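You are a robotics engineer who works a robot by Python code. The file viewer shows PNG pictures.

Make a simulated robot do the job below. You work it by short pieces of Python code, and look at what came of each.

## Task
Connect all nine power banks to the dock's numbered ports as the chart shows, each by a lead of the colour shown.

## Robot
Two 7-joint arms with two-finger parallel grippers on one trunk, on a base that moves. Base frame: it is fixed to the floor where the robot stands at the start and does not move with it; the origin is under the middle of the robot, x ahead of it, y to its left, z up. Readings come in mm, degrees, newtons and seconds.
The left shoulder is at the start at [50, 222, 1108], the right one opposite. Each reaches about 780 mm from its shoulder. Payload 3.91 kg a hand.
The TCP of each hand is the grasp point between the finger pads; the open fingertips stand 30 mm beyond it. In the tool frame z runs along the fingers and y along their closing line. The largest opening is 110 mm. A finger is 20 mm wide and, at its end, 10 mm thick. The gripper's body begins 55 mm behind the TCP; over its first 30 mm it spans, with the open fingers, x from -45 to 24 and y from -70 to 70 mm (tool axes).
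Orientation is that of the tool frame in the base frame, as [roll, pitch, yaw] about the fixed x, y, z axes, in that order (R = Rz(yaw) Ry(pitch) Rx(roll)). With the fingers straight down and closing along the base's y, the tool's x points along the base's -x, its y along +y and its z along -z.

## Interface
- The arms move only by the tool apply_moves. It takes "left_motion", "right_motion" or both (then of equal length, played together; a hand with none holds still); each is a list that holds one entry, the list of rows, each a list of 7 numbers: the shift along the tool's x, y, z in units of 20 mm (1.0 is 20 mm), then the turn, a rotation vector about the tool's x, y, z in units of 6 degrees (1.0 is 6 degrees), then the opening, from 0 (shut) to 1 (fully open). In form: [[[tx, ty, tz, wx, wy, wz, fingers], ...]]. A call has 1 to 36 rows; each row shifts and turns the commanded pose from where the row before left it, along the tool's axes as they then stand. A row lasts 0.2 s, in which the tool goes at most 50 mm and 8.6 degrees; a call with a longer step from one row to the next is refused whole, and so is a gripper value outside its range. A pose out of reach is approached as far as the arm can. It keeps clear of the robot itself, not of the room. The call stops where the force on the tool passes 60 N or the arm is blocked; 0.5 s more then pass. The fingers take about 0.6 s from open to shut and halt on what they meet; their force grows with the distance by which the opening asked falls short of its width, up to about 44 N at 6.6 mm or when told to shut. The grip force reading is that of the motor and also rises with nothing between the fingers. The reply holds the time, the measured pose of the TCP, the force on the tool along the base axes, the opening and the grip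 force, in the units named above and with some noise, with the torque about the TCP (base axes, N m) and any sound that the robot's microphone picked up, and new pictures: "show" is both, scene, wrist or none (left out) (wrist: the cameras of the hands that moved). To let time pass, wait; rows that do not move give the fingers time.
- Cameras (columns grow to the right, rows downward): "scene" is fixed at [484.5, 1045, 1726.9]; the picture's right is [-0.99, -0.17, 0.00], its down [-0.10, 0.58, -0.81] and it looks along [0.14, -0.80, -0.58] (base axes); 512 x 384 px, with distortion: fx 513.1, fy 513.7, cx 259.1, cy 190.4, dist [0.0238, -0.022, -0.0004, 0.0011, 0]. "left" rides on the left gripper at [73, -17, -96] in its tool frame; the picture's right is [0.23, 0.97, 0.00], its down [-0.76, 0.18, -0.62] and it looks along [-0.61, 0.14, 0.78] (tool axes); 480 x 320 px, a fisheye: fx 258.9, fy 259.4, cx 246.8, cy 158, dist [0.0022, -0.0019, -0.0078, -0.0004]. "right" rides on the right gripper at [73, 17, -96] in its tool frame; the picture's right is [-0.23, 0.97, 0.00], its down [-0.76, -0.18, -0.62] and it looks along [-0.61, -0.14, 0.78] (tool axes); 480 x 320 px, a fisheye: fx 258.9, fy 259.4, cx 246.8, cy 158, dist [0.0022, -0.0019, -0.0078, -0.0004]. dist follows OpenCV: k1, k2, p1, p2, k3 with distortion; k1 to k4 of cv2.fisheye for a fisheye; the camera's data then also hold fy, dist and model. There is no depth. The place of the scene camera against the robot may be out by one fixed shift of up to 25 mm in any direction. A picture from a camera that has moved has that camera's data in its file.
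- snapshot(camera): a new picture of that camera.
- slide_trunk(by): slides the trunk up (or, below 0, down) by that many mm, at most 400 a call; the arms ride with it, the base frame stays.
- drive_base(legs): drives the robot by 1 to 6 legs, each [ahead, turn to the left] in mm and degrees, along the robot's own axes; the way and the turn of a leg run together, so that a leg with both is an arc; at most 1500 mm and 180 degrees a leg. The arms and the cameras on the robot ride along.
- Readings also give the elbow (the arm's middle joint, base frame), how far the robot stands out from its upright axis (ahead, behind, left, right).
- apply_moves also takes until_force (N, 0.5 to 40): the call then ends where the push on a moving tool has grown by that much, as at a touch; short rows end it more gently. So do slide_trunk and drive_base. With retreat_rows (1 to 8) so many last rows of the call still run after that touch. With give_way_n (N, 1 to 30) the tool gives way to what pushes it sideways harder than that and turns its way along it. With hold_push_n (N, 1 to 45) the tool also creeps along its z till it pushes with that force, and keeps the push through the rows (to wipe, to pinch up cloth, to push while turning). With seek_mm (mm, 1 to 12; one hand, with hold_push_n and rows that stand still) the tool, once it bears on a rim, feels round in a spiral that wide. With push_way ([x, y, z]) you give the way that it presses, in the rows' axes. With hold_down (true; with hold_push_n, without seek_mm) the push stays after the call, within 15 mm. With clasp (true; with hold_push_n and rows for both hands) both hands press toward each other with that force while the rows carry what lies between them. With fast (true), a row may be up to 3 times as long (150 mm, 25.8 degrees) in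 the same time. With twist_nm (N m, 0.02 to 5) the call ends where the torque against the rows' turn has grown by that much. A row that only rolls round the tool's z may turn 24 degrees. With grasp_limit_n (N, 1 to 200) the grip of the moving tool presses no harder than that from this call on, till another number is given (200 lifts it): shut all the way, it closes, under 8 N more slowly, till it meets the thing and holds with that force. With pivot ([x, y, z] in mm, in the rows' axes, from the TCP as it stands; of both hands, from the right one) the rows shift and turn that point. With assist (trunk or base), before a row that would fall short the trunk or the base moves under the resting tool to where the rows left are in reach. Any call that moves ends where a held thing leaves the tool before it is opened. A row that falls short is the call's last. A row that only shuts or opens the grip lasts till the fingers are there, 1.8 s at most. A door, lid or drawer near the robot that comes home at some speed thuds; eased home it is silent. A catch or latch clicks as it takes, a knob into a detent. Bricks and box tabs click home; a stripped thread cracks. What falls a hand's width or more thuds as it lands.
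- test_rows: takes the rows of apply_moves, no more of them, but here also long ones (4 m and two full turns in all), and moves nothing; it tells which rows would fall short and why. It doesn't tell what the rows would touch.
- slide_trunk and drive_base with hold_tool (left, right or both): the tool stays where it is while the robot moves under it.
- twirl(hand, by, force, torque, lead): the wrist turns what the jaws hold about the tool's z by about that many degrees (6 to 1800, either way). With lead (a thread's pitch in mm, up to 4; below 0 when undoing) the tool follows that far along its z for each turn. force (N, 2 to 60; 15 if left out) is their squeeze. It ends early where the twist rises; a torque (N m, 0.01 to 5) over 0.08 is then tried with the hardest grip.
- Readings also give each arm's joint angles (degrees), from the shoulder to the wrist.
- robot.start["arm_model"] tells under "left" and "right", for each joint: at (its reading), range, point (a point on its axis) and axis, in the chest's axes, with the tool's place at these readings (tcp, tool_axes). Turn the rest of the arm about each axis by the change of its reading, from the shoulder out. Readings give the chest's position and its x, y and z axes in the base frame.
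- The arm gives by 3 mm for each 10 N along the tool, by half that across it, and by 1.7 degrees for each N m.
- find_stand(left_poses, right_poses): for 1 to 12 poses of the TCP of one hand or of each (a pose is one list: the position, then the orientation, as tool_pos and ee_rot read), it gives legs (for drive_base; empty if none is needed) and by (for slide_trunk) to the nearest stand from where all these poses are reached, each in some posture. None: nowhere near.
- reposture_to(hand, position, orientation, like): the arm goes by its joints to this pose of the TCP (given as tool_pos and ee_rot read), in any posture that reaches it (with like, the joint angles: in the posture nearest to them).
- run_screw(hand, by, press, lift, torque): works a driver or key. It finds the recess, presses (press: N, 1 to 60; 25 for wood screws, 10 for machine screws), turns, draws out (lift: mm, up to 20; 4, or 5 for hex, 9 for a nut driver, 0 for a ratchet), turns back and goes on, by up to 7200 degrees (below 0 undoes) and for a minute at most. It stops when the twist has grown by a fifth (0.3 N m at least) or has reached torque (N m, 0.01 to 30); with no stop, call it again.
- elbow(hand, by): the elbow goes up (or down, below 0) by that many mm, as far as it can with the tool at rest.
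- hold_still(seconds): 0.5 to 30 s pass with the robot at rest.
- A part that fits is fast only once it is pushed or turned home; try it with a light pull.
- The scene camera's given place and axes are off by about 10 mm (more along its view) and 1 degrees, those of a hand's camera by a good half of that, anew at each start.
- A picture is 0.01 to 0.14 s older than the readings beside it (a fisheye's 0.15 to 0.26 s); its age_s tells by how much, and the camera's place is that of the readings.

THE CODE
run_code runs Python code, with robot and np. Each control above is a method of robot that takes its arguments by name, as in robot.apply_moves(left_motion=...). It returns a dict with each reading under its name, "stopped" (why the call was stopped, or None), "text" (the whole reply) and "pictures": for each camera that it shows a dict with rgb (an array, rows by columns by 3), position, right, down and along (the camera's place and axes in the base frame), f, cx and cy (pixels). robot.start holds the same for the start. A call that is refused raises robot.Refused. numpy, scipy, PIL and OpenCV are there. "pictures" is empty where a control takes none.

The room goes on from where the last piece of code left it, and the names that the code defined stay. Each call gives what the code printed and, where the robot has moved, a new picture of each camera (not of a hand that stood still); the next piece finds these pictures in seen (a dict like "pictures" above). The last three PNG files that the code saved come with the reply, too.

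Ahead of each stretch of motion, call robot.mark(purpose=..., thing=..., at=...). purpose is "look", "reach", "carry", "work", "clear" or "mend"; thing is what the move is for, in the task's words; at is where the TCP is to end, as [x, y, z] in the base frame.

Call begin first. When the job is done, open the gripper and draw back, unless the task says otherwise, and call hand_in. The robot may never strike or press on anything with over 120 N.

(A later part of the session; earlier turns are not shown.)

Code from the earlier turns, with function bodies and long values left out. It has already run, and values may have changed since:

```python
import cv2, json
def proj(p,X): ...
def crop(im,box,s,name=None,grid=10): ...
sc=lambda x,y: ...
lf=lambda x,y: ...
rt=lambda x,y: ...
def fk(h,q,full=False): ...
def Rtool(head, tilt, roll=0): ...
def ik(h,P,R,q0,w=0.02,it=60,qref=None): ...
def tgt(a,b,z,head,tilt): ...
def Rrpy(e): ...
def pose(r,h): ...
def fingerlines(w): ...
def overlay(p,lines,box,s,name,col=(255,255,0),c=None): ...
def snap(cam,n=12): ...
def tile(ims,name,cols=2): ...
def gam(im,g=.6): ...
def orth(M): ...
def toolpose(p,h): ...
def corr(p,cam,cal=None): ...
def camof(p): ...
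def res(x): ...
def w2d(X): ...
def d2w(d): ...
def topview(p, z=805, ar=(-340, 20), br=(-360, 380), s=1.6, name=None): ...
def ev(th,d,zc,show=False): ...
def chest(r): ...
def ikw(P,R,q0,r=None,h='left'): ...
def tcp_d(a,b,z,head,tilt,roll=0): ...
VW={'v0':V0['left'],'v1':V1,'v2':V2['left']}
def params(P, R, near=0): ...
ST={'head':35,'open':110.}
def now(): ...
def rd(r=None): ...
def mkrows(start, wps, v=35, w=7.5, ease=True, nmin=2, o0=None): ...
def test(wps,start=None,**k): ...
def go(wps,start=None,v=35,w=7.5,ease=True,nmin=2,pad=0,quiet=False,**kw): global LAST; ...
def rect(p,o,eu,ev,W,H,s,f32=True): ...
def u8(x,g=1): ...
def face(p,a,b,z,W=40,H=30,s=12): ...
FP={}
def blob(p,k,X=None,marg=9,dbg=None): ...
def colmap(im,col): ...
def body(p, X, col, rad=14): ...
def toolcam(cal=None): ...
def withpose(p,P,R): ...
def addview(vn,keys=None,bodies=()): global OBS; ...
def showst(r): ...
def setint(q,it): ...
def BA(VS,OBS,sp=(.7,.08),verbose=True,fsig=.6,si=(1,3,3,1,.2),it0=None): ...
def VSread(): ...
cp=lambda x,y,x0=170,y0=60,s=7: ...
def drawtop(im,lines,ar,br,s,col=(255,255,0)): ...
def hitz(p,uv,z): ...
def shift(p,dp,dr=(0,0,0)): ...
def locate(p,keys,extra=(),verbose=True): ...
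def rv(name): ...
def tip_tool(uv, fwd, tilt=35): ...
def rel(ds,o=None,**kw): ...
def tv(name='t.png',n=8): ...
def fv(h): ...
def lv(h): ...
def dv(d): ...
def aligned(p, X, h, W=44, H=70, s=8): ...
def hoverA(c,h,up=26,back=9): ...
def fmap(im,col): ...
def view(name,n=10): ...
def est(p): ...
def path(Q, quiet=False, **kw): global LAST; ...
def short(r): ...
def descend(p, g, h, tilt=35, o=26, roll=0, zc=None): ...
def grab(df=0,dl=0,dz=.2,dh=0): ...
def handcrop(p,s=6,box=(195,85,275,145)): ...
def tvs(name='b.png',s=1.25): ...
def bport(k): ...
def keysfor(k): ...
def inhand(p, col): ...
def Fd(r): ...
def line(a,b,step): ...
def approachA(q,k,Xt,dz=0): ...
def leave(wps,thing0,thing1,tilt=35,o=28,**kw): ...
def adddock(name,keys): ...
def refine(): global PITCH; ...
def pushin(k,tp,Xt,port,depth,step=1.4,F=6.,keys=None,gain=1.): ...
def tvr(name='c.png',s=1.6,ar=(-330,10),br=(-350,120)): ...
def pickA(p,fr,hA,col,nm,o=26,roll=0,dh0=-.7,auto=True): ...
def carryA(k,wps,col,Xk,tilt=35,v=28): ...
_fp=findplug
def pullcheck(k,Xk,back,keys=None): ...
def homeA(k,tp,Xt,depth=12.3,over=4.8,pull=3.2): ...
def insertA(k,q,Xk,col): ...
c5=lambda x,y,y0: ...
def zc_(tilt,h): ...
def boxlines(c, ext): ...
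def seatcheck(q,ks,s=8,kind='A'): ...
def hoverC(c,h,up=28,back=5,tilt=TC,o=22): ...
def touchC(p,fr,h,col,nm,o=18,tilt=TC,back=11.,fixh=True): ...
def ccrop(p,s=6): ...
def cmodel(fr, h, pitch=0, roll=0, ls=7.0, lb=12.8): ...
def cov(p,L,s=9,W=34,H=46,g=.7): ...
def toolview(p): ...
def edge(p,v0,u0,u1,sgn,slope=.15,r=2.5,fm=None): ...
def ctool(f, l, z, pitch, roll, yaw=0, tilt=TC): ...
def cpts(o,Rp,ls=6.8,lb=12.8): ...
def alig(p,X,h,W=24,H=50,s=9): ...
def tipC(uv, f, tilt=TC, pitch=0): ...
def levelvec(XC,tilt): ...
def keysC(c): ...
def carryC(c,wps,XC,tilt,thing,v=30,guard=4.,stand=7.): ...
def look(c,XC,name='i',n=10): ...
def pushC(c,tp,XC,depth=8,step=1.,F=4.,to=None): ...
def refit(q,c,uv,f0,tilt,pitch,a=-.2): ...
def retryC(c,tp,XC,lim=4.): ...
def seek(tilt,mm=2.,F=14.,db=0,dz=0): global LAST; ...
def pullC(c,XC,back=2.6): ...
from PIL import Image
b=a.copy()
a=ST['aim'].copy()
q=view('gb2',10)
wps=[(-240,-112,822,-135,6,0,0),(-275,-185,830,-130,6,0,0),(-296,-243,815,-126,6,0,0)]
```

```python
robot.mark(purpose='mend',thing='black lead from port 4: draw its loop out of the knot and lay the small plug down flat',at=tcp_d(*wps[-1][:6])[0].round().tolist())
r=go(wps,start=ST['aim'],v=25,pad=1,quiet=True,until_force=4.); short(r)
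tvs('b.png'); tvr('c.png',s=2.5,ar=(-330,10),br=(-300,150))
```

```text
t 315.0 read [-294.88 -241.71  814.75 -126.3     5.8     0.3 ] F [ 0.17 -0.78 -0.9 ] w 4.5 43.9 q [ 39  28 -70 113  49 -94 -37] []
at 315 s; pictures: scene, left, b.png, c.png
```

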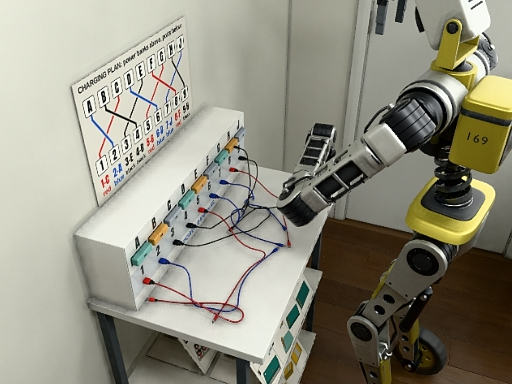

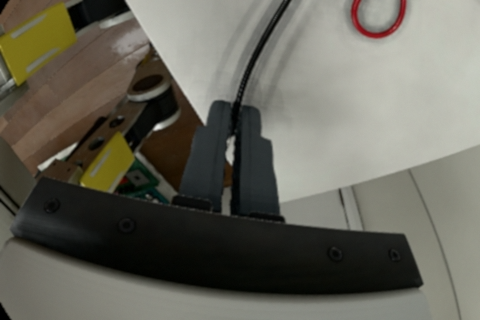

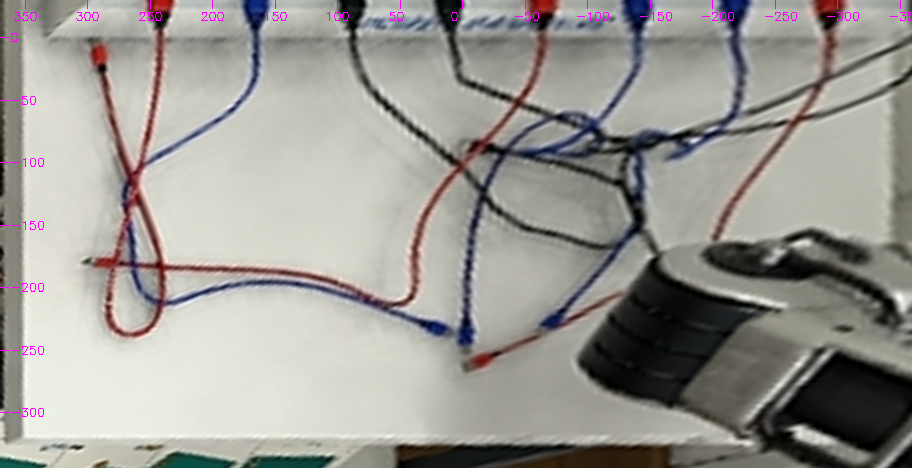

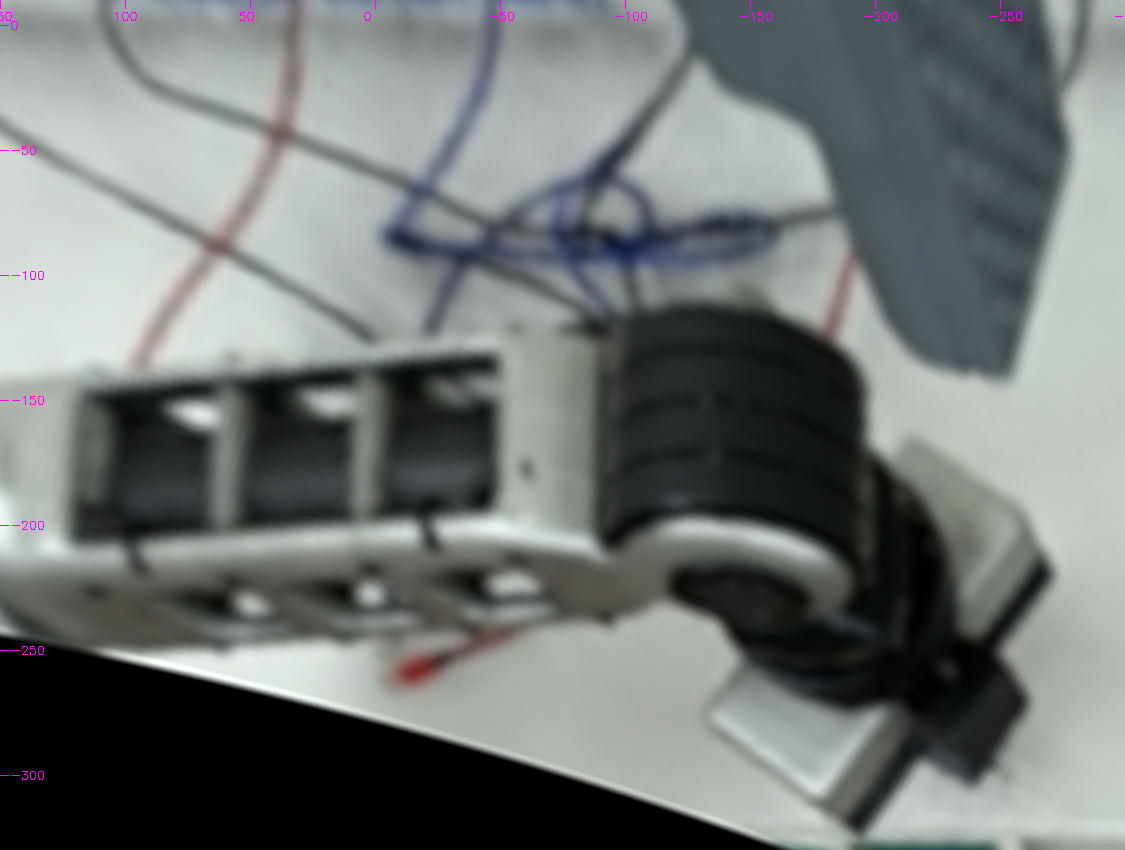

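```python
a=ST['aim'].copy(); b=a.copy(); b[:3]+=-6*fv(a[3]); b[2]=804.5
r=path([(*x,0) for x in line(a,b,4.5)]+[(*b,10),(*b,22),(*b,24)])
q=view('sb2',12); print(est(q))
tile([crop(gam(q['rgb'],.6),(190,80,275,160),9,grid=5),topview(q,803,(-325,-253),(-280,-200),10)],'a.png')
```

```text
t 317.1 read [-292.87 -237.16  805.36 -125.82    5.9     0.1 ] F [ 0.15  0.24 -0.1 ] w 26.3 0.1 q [ 38  28 -71 112  49 -92 -38] []
[-293.56 -238.05  804.91 -125.81    5.92    0.13]
at 317 s; pictures: scene, left, a.png
```

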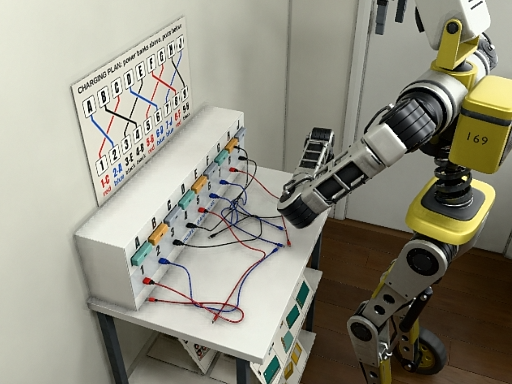

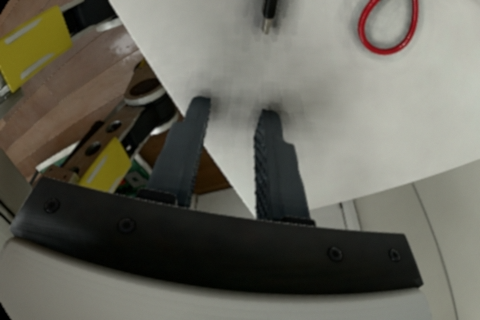

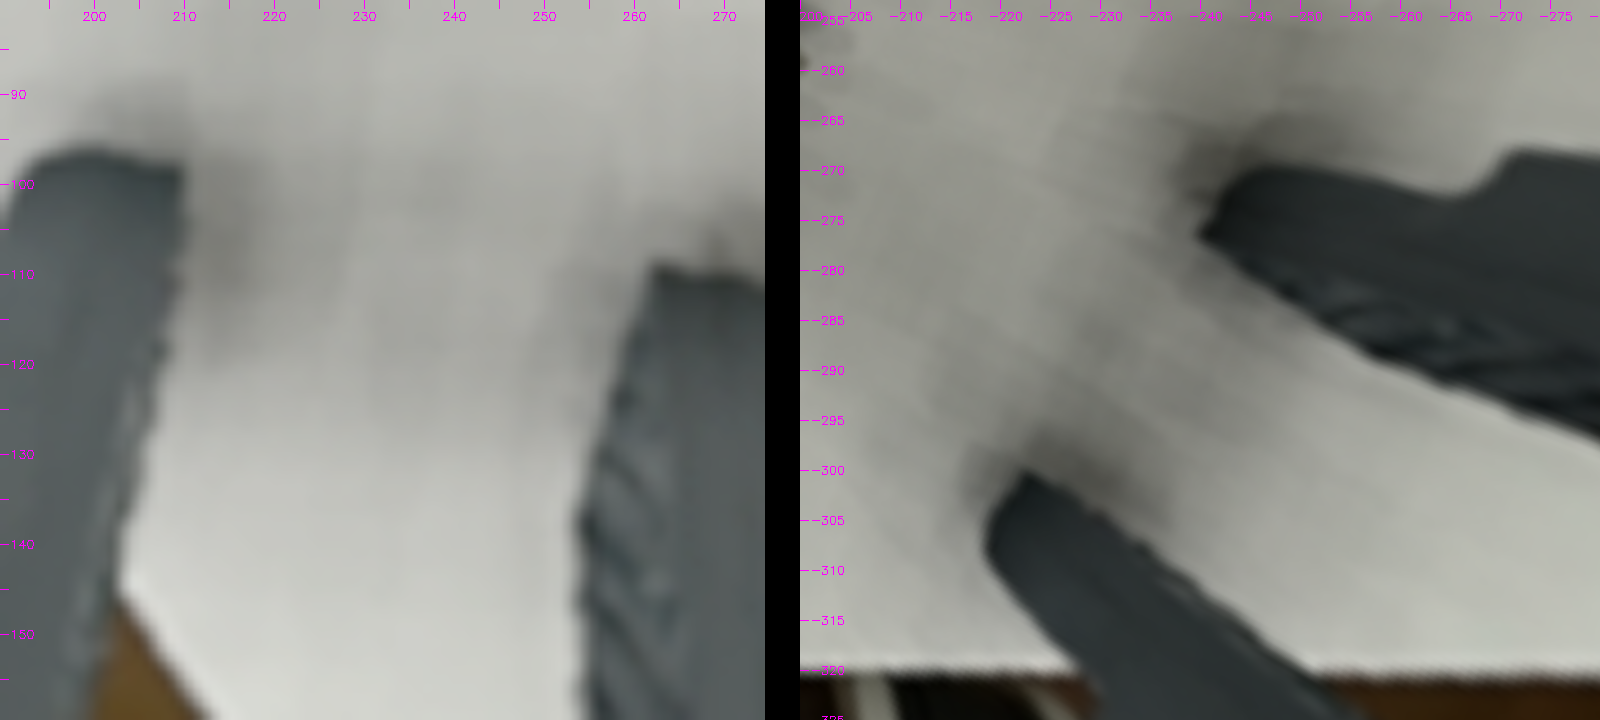

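```python
wps=[(-275,-220,850,-118,3,0,50),(-200,-140,895,-98,-8,0,95),(-165,-105,900,-90,-14,0,108)]
t=test(wps,start=ST['aim'])
if 'every row' in t['text']:
    robot.mark(purpose='look',thing='the knot of the leads, to see how they are linked',at=tcp_d(*wps[-1][:6])[0].round().tolist())
    r=go(wps,start=ST['aim'],pad=1,quiet=True); short(r)
    p=view('knot4',20); Image.fromarray(gam(p['rgb'],.7)[0:230,60:440]).resize((1520,920),Image.BICUBIC).save('a.png')
    topview(p,806,(-290,0),(-270,20),4,name='b.png'); tvs('c.png',s=1.6)
```

```text
8 rows every row is in reach
t 319.3 read [-164.1  -104.35  901.8   -89.75  -14.1     0.1 ] F [ 0.24  0.77 -0.5 ] w 105.6 0.1 q [  64   43  -77  106   68 -104  -14] []
at 319 s; pictures: scene, left, a.png, b.png, c.png
```

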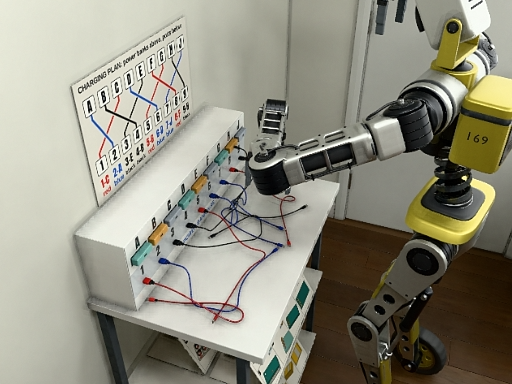

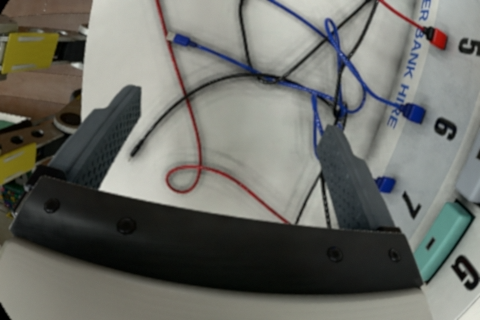

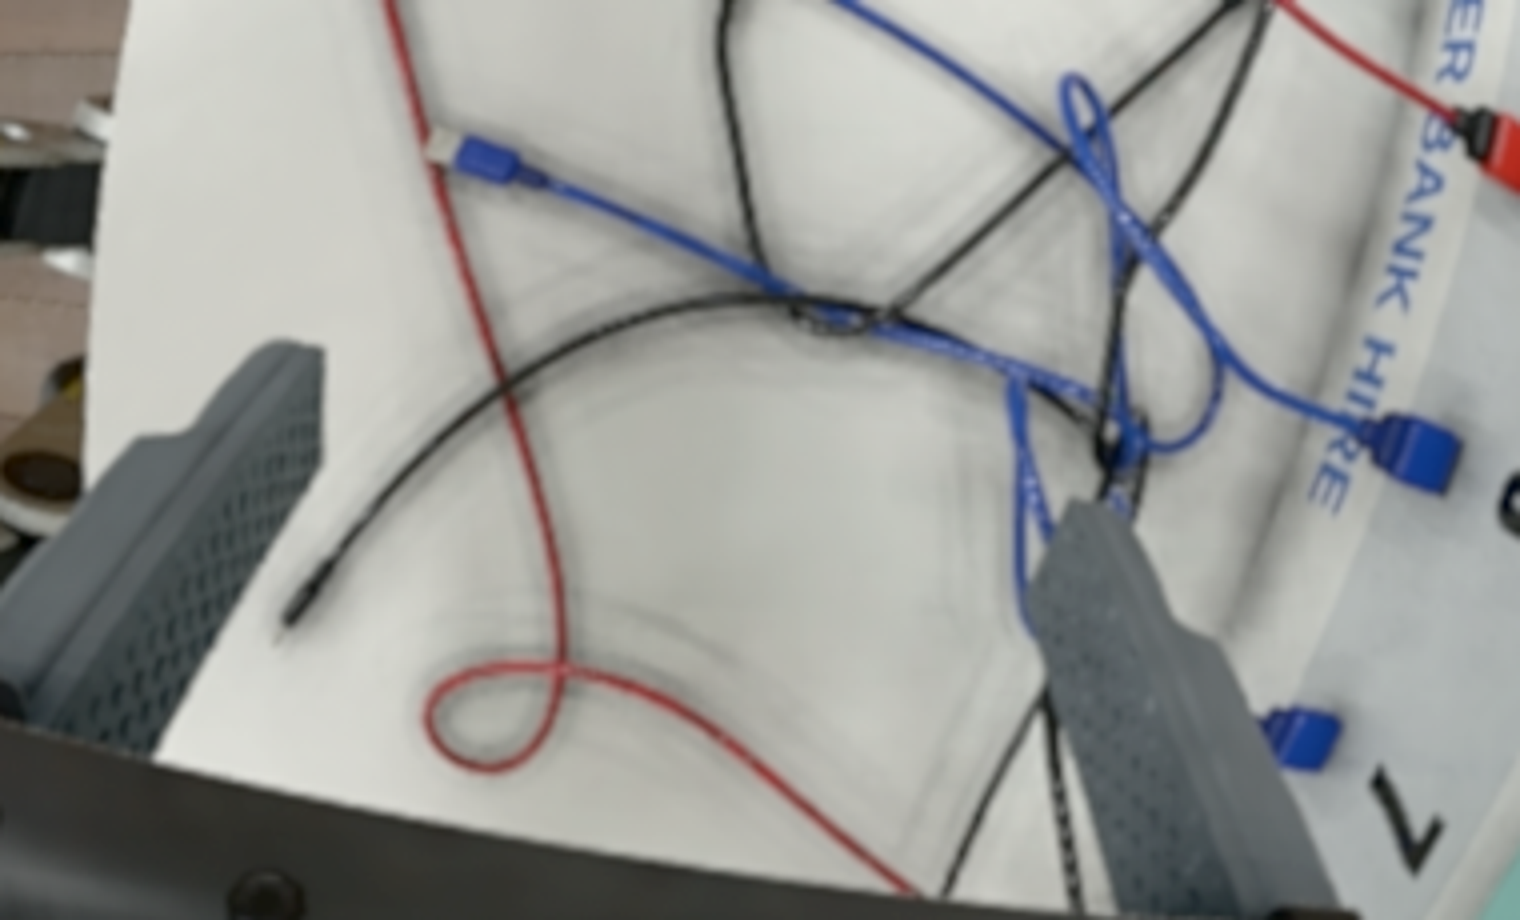

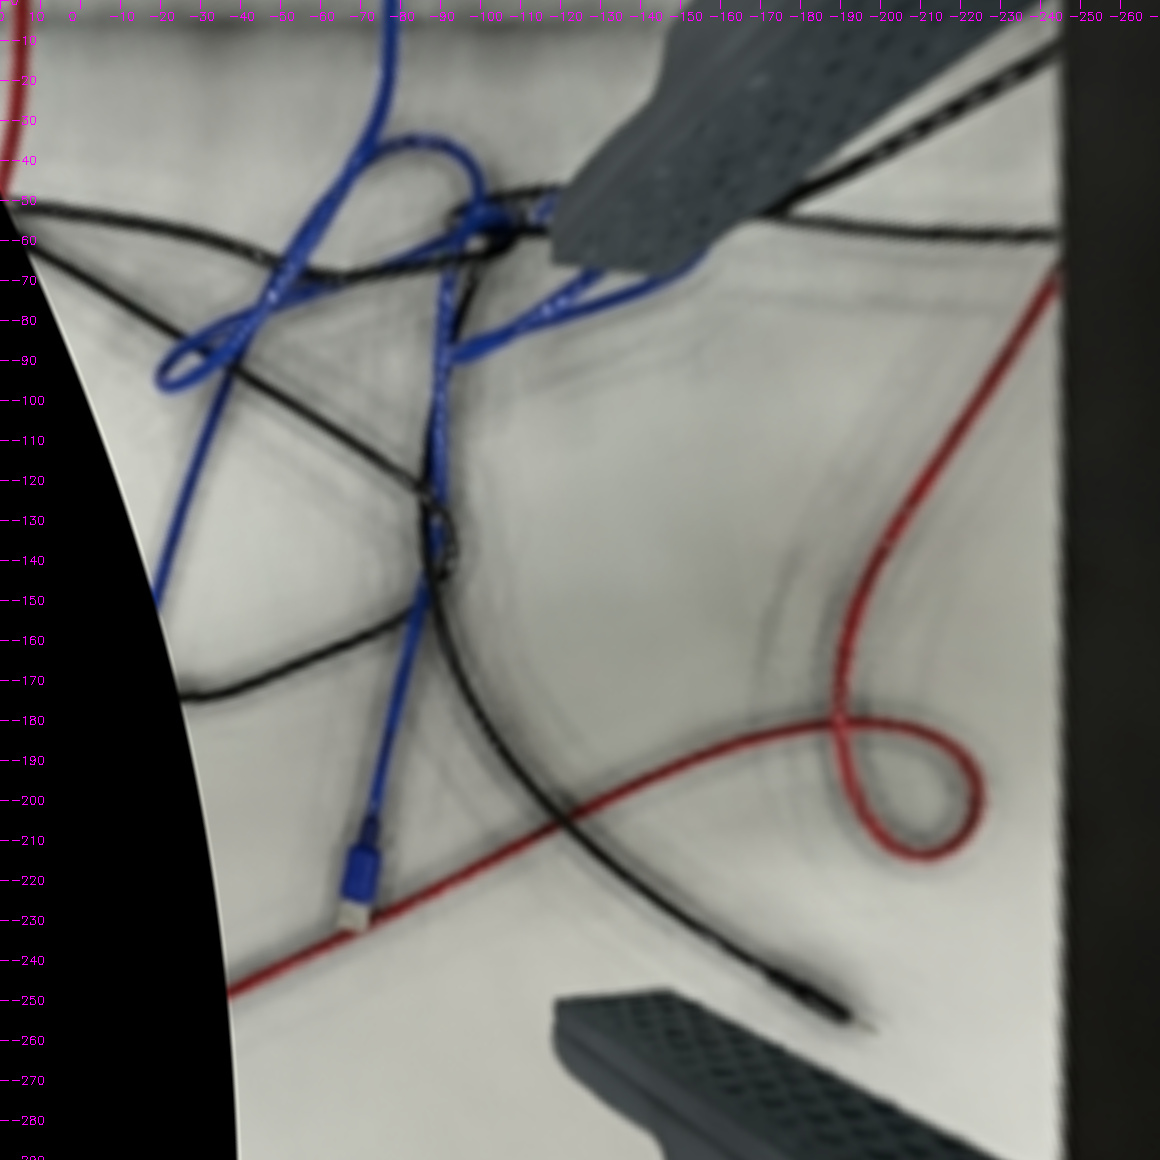

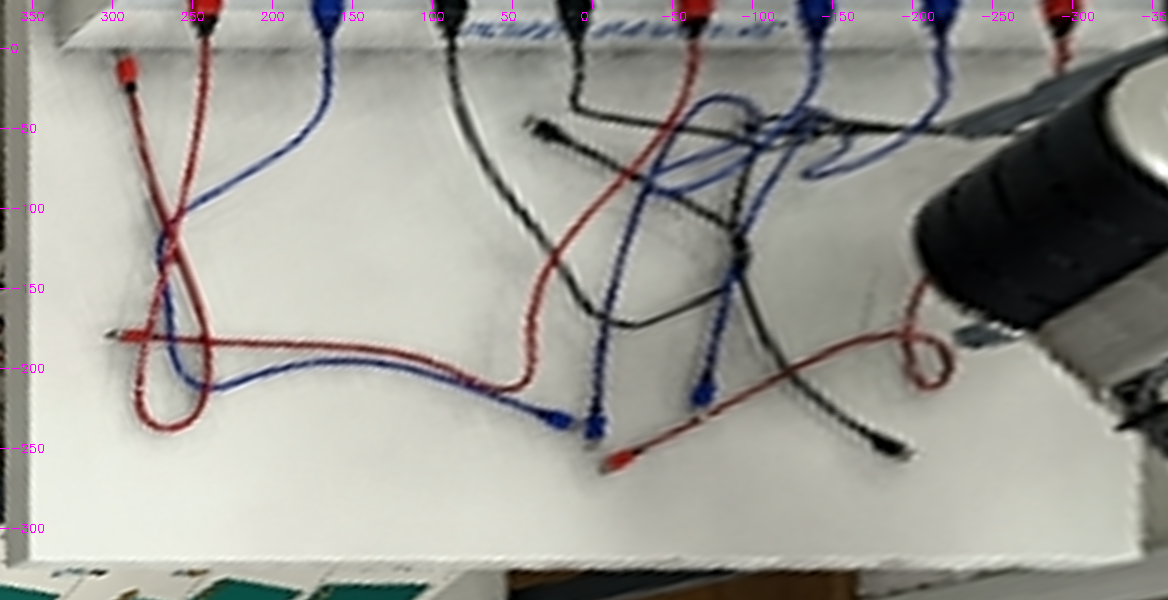

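```python
def zoom(name,box,s=12,g=.5):
    im=gam(VW[name]['rgb'],g); x0,y0,x1,y1=box
    c=cv2.resize(im[y0:y1,x0:x1],None,fx=s,fy=s,interpolation=cv2.INTER_LANCZOS4)
    b=cv2.GaussianBlur(c,(0,0),s*1.2); return np.clip(c*1.9-b*.9,0,255).astype(np.uint8)
Image.fromarray(zoom('knot2',(295,10,385,135),9)).save('a.png')
Image.fromarray(zoom('knot3',(305,95,385,205),10)).save('b.png')
Image.fromarray(zoom('now',(300,0,460,65),10)).save('c.png')
print(list(VW.keys())[-25:])
```

```text
['g6', 's6', 'h5', 't5', 'g5', 's5', 'h8', 't8', 'g8', 's8', 'hH', 'tH', 'gH', 'sH', 'now', 'knot2', 'knot3', 'hb2', 'tb2', 'tb2b', 'tb2c', 'tb2d', 'gb2', 'sb2', 'knot4']
at 319 s; pictures: a.png, b.png, c.png
```

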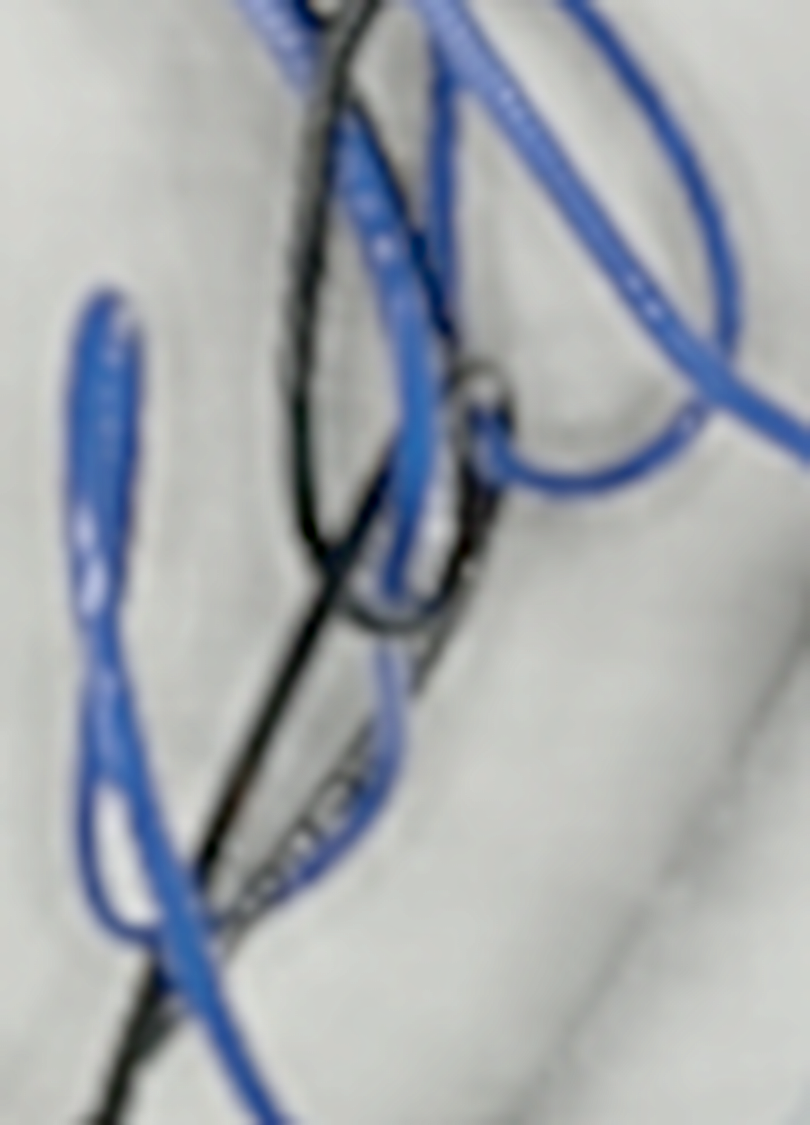

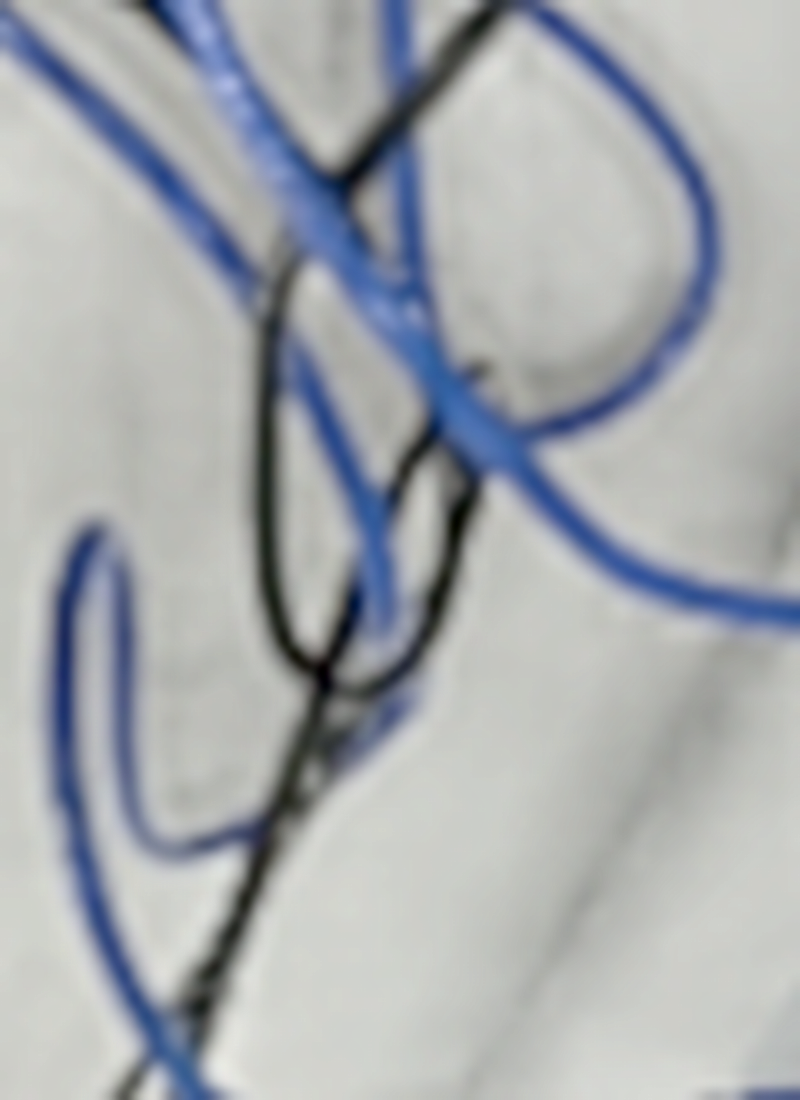

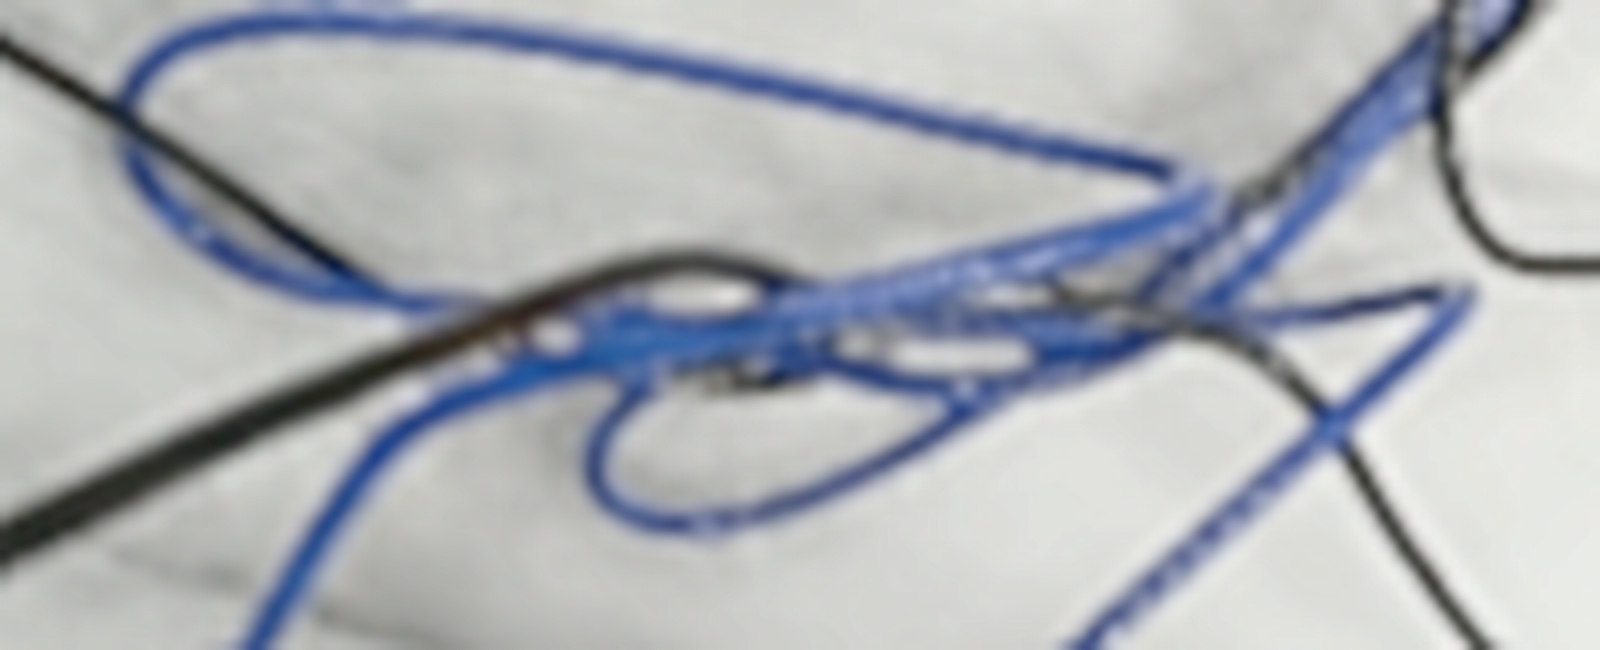

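```python
w=hoverC((-219,-70),-190,back=7)
wps=[(-190,-85,868,-140,-2,0,55),w]
t=test(wps,start=ST['aim'])
if 'every row' in t['text']:
    robot.mark(purpose='reach',thing='small plug of the blue lead from port 7',at=tcp_d(*w[:6])[0].round().tolist())
    r=go(wps,start=ST['aim'],pad=1,quiet=True); short(r); print(r['left_elbow'])
    p=view('hJ',16); fr,h,w_,im=_fp(p,np.array([-224.5,-69.]),-190,'blue','C'); print(fr,h,w_)
    tile([im,crop(gam(p['rgb'],.6),(195,70,265,150),7,grid=5)],'a.png')
    topview(p,803,(-255,-185),(-105,-35),10,name='b.png')
```

```text
16 rows every row is in reach
t 323.2 read [-208.1   -71.41  829.27 -190.26    6.1    -0.3 ] F [-0.57  1.21  0.8 ] w 22.0 0.0 q [  60   57  -86  111   72  -79 -120] []
[579.2, 217.1, 1127.7]
[-227.    -68.42  805.  ] -190.3580939593236 9.05
at 323 s; pictures: scene, left, a.png, b.png
```

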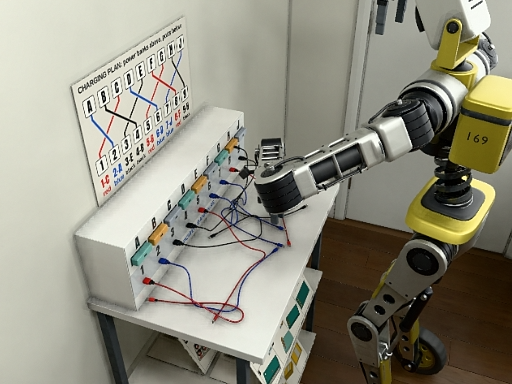

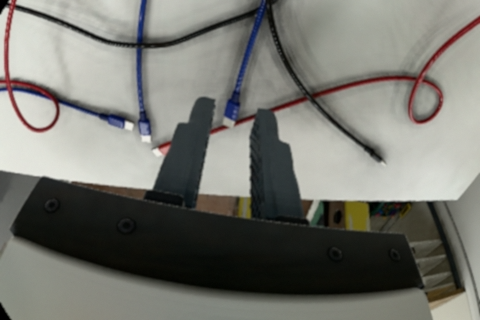

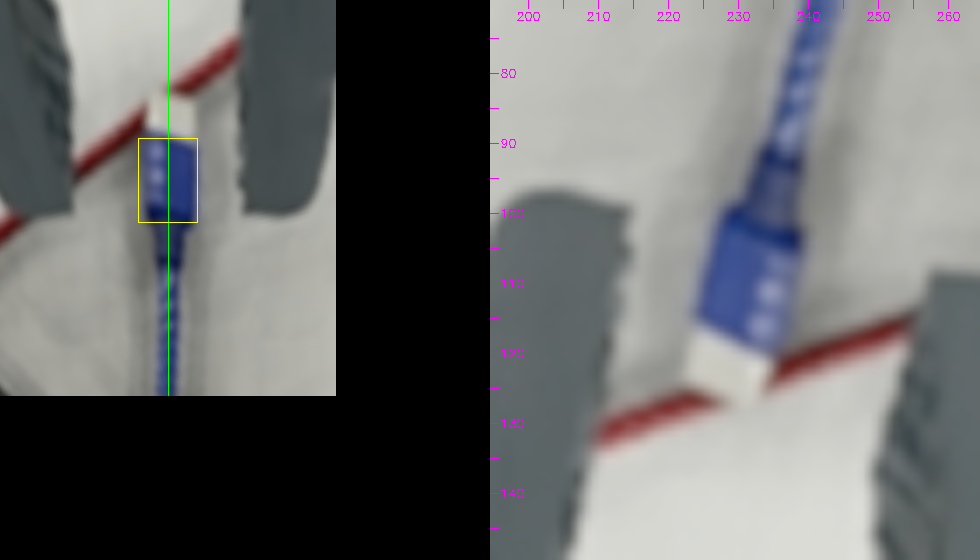

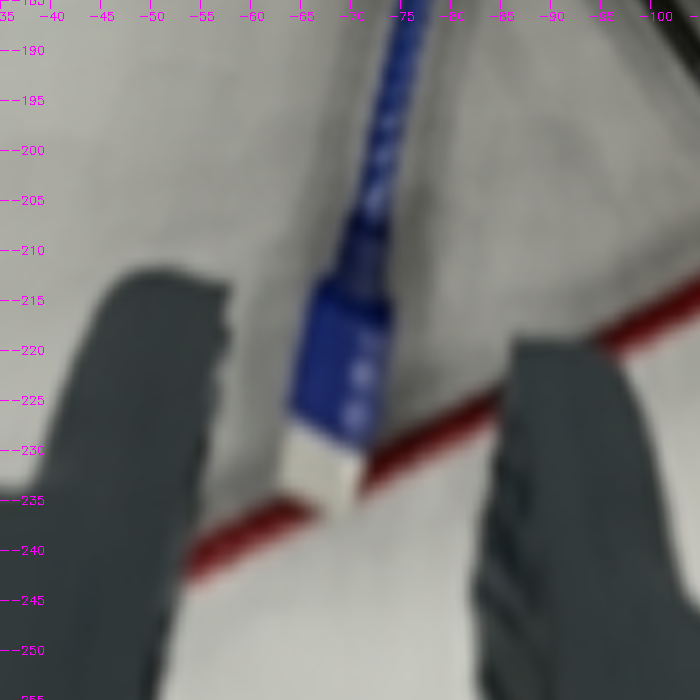

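```python
print(tcp_d(0,0,900,-190,3,7)[1][:,1], np.array(dv(lv(-190))))
h=-190.
r=descend(p,fr-12.5*fv(h)+.3*lv(h),h,tilt=3,o=16,roll=7,zc=802.6)
p2=view('tJ',12); e=est(p2); print(e)
tile([crop(gam(p2['rgb'],.6),(200,90,265,160),10,grid=5),topview(p2,804,(-255,-185),(-105,-35),10)],'a.png')
```

```text
[-0.37 -0.92  0.12] [-0.38 -0.93  0.  ]
t 325.8 read [-215.85  -69.89  803.87 -189.85    3.02    7.09] F [0.01 0.92 0.1 ] w 16.1 0.1 q [  54   61  -86  111   70  -67 -123] ['stopped in row 10 (left hand): the force on the tool changed by as much as was asked; the ']
[-215.79  -70.73  803.14 -189.86    3.08    7.03]
at 326 s; pictures: scene, left, a.png
```

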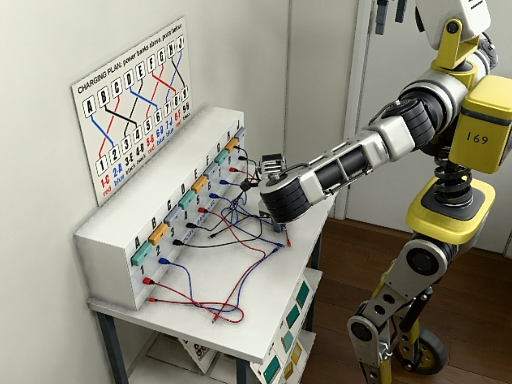

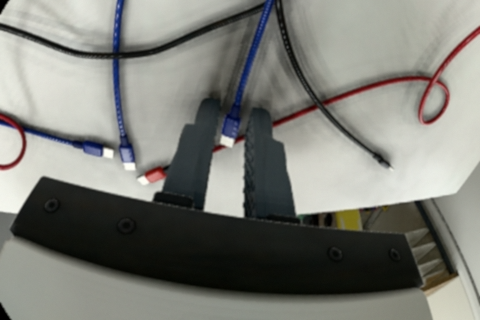

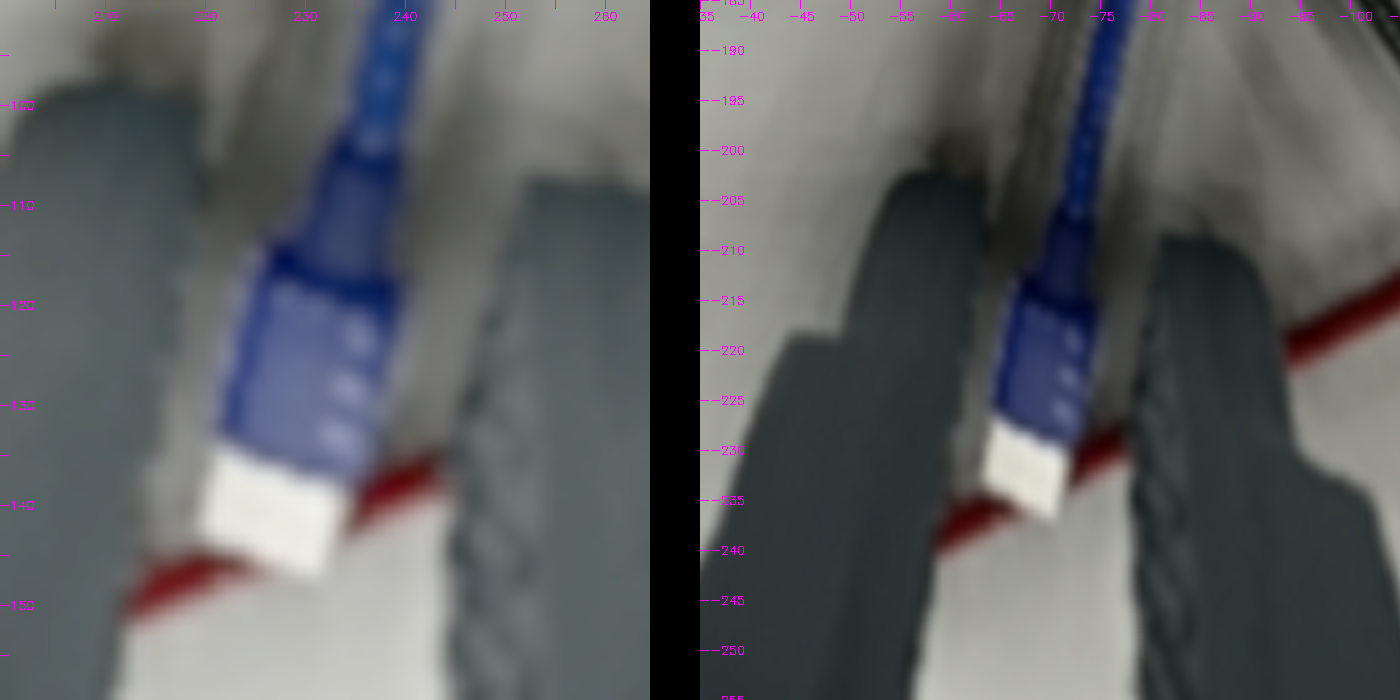

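```python
r=grab(0,0,-.6)
q=view('gJ',16); print(est(q))
def pix(X,p): return proj(p,(p['P']+p['R']@X)[None])[0]
def show_c(q,f,l,z,pitch,tilt,s=10):
    o,Rp=ctool(f,l,z,pitch,0,0,tilt); P=cpts(o,Rp); print({k:pix(v,q).round(1) for k,v in P.items()})
    W=lambda x,y,zz:q['P']+q['R']@(o+Rp@np.array([x,y,zz]))
    def rc(x0,x1,w,zz):
        c=[W(x0,w,zz),W(x1,w,zz),W(x1,-w,zz),W(x0,-w,zz)]; return [(c[i],c[(i+1)%4]) for i in range(4)]
    L=rc(0,6.8,3.6,1.2)+rc(-12,-.2,3.6,2.55)+[(W(-20.3,2.2,-1),W(-20.3,-2.2,-1))]
    box=(212,92,252,156); im=crop(gam(q['rgb'],.6),box,s,grid=5)
    return im.copy(),overlay(q,L,np.array(box),s,None,c=im),P
a_,b_,P=show_c(q,11.2,0,1.2,0,3); tile([a_,b_],'a.png')
```

```text
t 326.8 read [-214.49  -70.01  802.07 -189.75    3.02    7.09] F [0.39 0.08 3.1 ] w 8.2 44.1 q [  54   61  -86  111   70  -67 -123] []
[-214.99  -70.46  802.42 -189.83    3.06    7.04]
{'tip': array([226.5, 144.7]), 'front': array([228.5, 136.9]), 'rear': array([232.5, 120.2]), 'rel': array([235.9, 104. ]), 'tipc': array([226.7, 143.4])}
at 327 s; pictures: scene, left, a.png
```

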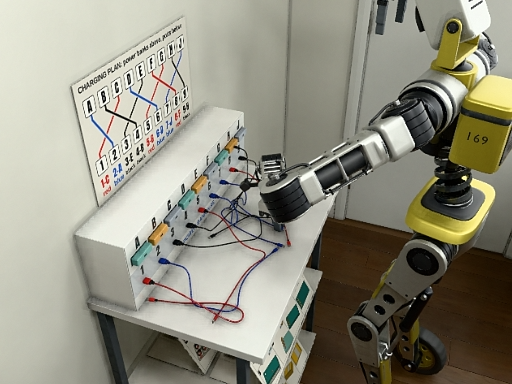

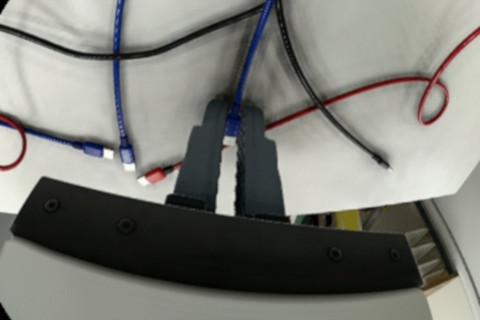

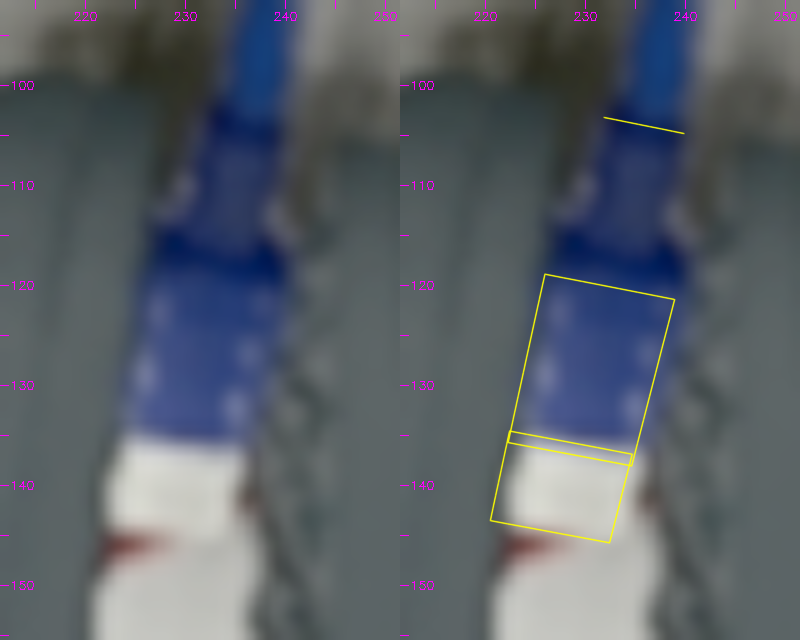

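```python
o,Rp=ctool(11.2,0,1.2,-.5,0,0,3); XC=cpts(o,Rp)['tipc']; print(levelvec(XC,2.5))
a=ST['aim']
q=carryC('J',[(a[0]+2,a[1]-4,822,-186,3,5,0),(-205,-135,860,-140,3,0,0),(-165,-225,905,-75,3,0,0),(-110,-278,936,-20,2.5,0,0)],XC,2.5,'blue lead from port 7')
if q is not None:
    tp=w2d(q['P']+q['R']@XC)-FP['cJ']; print(tp); tvs('b.png',s=1.6)
    Image.fromarray(gam(q['rgb'],.7)).resize((1200,800),Image.BICUBIC).save('a.png')
```

```text
[18.01  0.    1.1 ]
30 rows every row is in reach
t 341.5 read [ -43.58 -290.37  942.43    0.08    2.5     0.2 ] F [-0.64  0.58 -0.4 ] w 8.2 44.5 q [ 71   8 -62  56  58 -98  56] []
refine cost 48.5 n 328 pitch 72.074 rot [-0.03  0.05  0.17]
{'cA': [-16.1, 0.2, 944.0], 'cB': [-16.5, -0.4, 944.4], 'cC': [-16.5, -0.0, 944.5], 'cD': [-16.4, 0.2, 944.6], 'cE': [-16.3, 0.7, 944.3], 'cF': [-16.3, -0.1, 944.5], 'cG': [-16.3, 0.3, 944.4], 'cJ': [-16.4, 0.2, 944.4], 'lA': [-0.0, 0.6, 975.4], 'lB': [-0.0, 0.4, 976.4], 'lD': [0.0, 0.7, 976.6], 'n1': [0.3, -0.6, 892.3], 'n2': [0.3, -0.0, 891.7], 'n3': [0.4, -0.4, 891.6], 'n4': [0.4, -0.4, 891.8], 'n5': [0.3, 0.5, 891.9], 'n6': [0.3, 1.0, 891.2], 'n7': [0.5, 0.6, 893.3], 'n8': [0.2, 0.5, 891.4], 'n9': [0.2, -0.1, 891.6]}
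locate ['n7', 'cG', 'n8'] dp [0.81 1.75 1.09] [-0.   -0.01  0.  ] res [-0.14 -0.08  0.03  0.    0.08  0.11]
true [ -42.9  -288.69  942.86    0.06    2.4     0.17] tip [ -24.89 -288.68  943.93] socket [ -16.38 -288.1   944.44]
[-8.51 -0.57 -0.52]
at 343 s; pictures: scene, left, b.png, a.png
```

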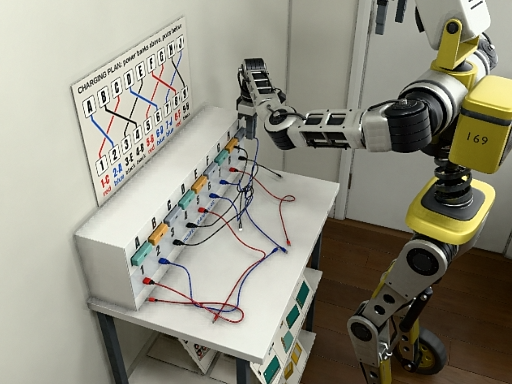

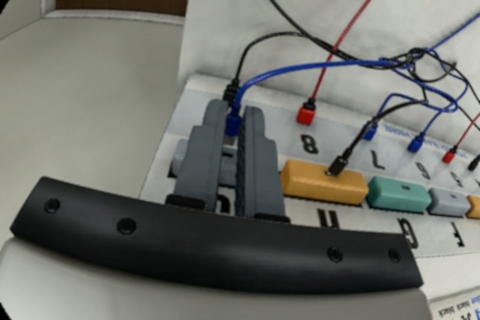

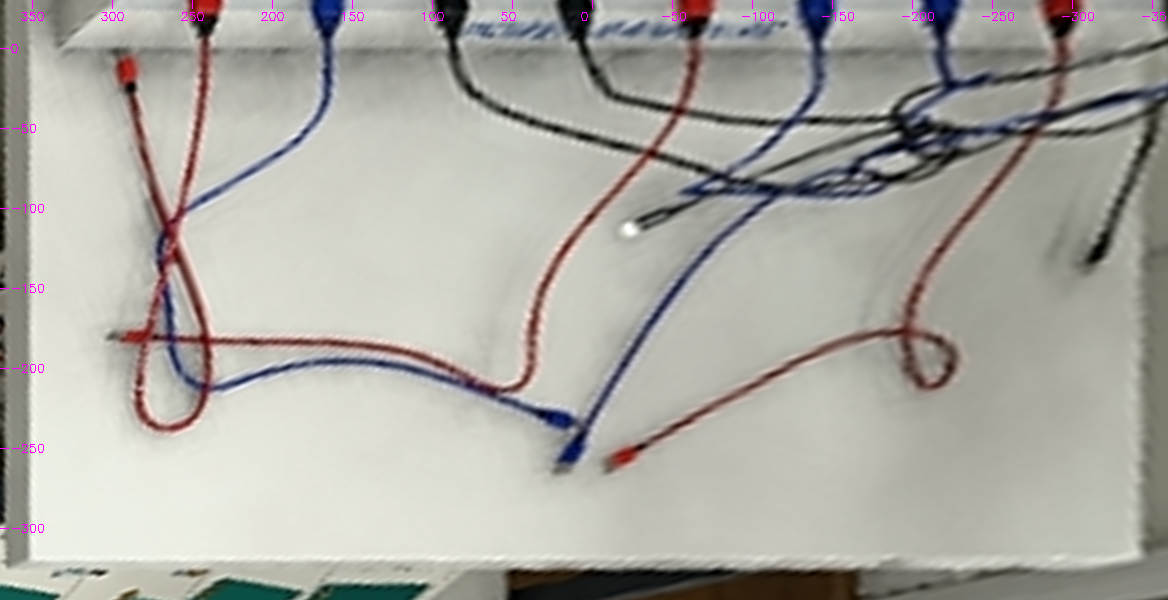

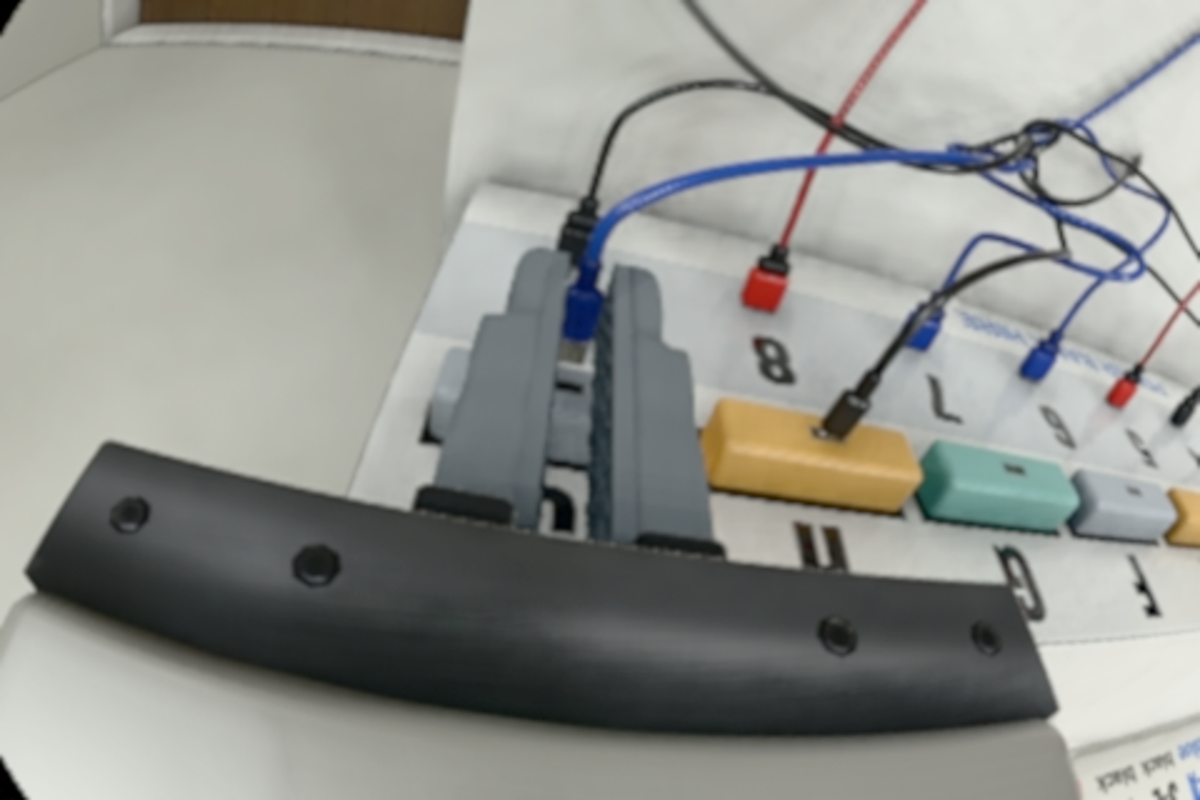

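```python
def sockov(q,c,XC,s=10):
    S=FP['c'+c]; cs=[d2w(S+np.array([0,y,z])) for y,z in [(4.3,1.5),(-4.3,1.5),(-4.3,-1.5),(4.3,-1.5)]]
    L=[(cs[i],cs[(i+1)%4]) for i in range(4)]
    T=q['P']+q['R']@XC; up=np.array([0,0,1.2]); y=q['R'][:,1]*3.6; L+=[(T+up+y,T+up-y)]
    box=(210,110,250,170); im=crop(gam(q['rgb'],.7),box,s,grid=5); return [im.copy(),overlay(q,L,np.array(box),s,None,c=im)]
ims=sockov(q,'J',XC)+seatcheck(q,['H'],kind='C')
robot.mark(purpose='work',thing='blue lead from port 7: press its small plug into bank J',at=tcp_d(*(ST['aim']+[15,0,0,0,0,0]))[0].round().tolist())
q2,tp2,r=pushC('J',tp,XC)
ims+=sockov(q2,'J',XC); tile(ims,'a.png',cols=5)
```

```text
t 344.9 read [ -36.32 -290.13  942.53    0.08    2.4     0.2 ] F [-0.55  0.19 -1.  ] w 8.2 43.8 q [ 72   7 -62  53  58 -97  55] ['stopped in row 8 (left hand): the force on the tool changed by as much as was asked; the c']
tip rel socket [-1.52 -0.04 -0.9 ] hand [0.08 2.33 0.23]
at 345 s; pictures: scene, left, a.png
```

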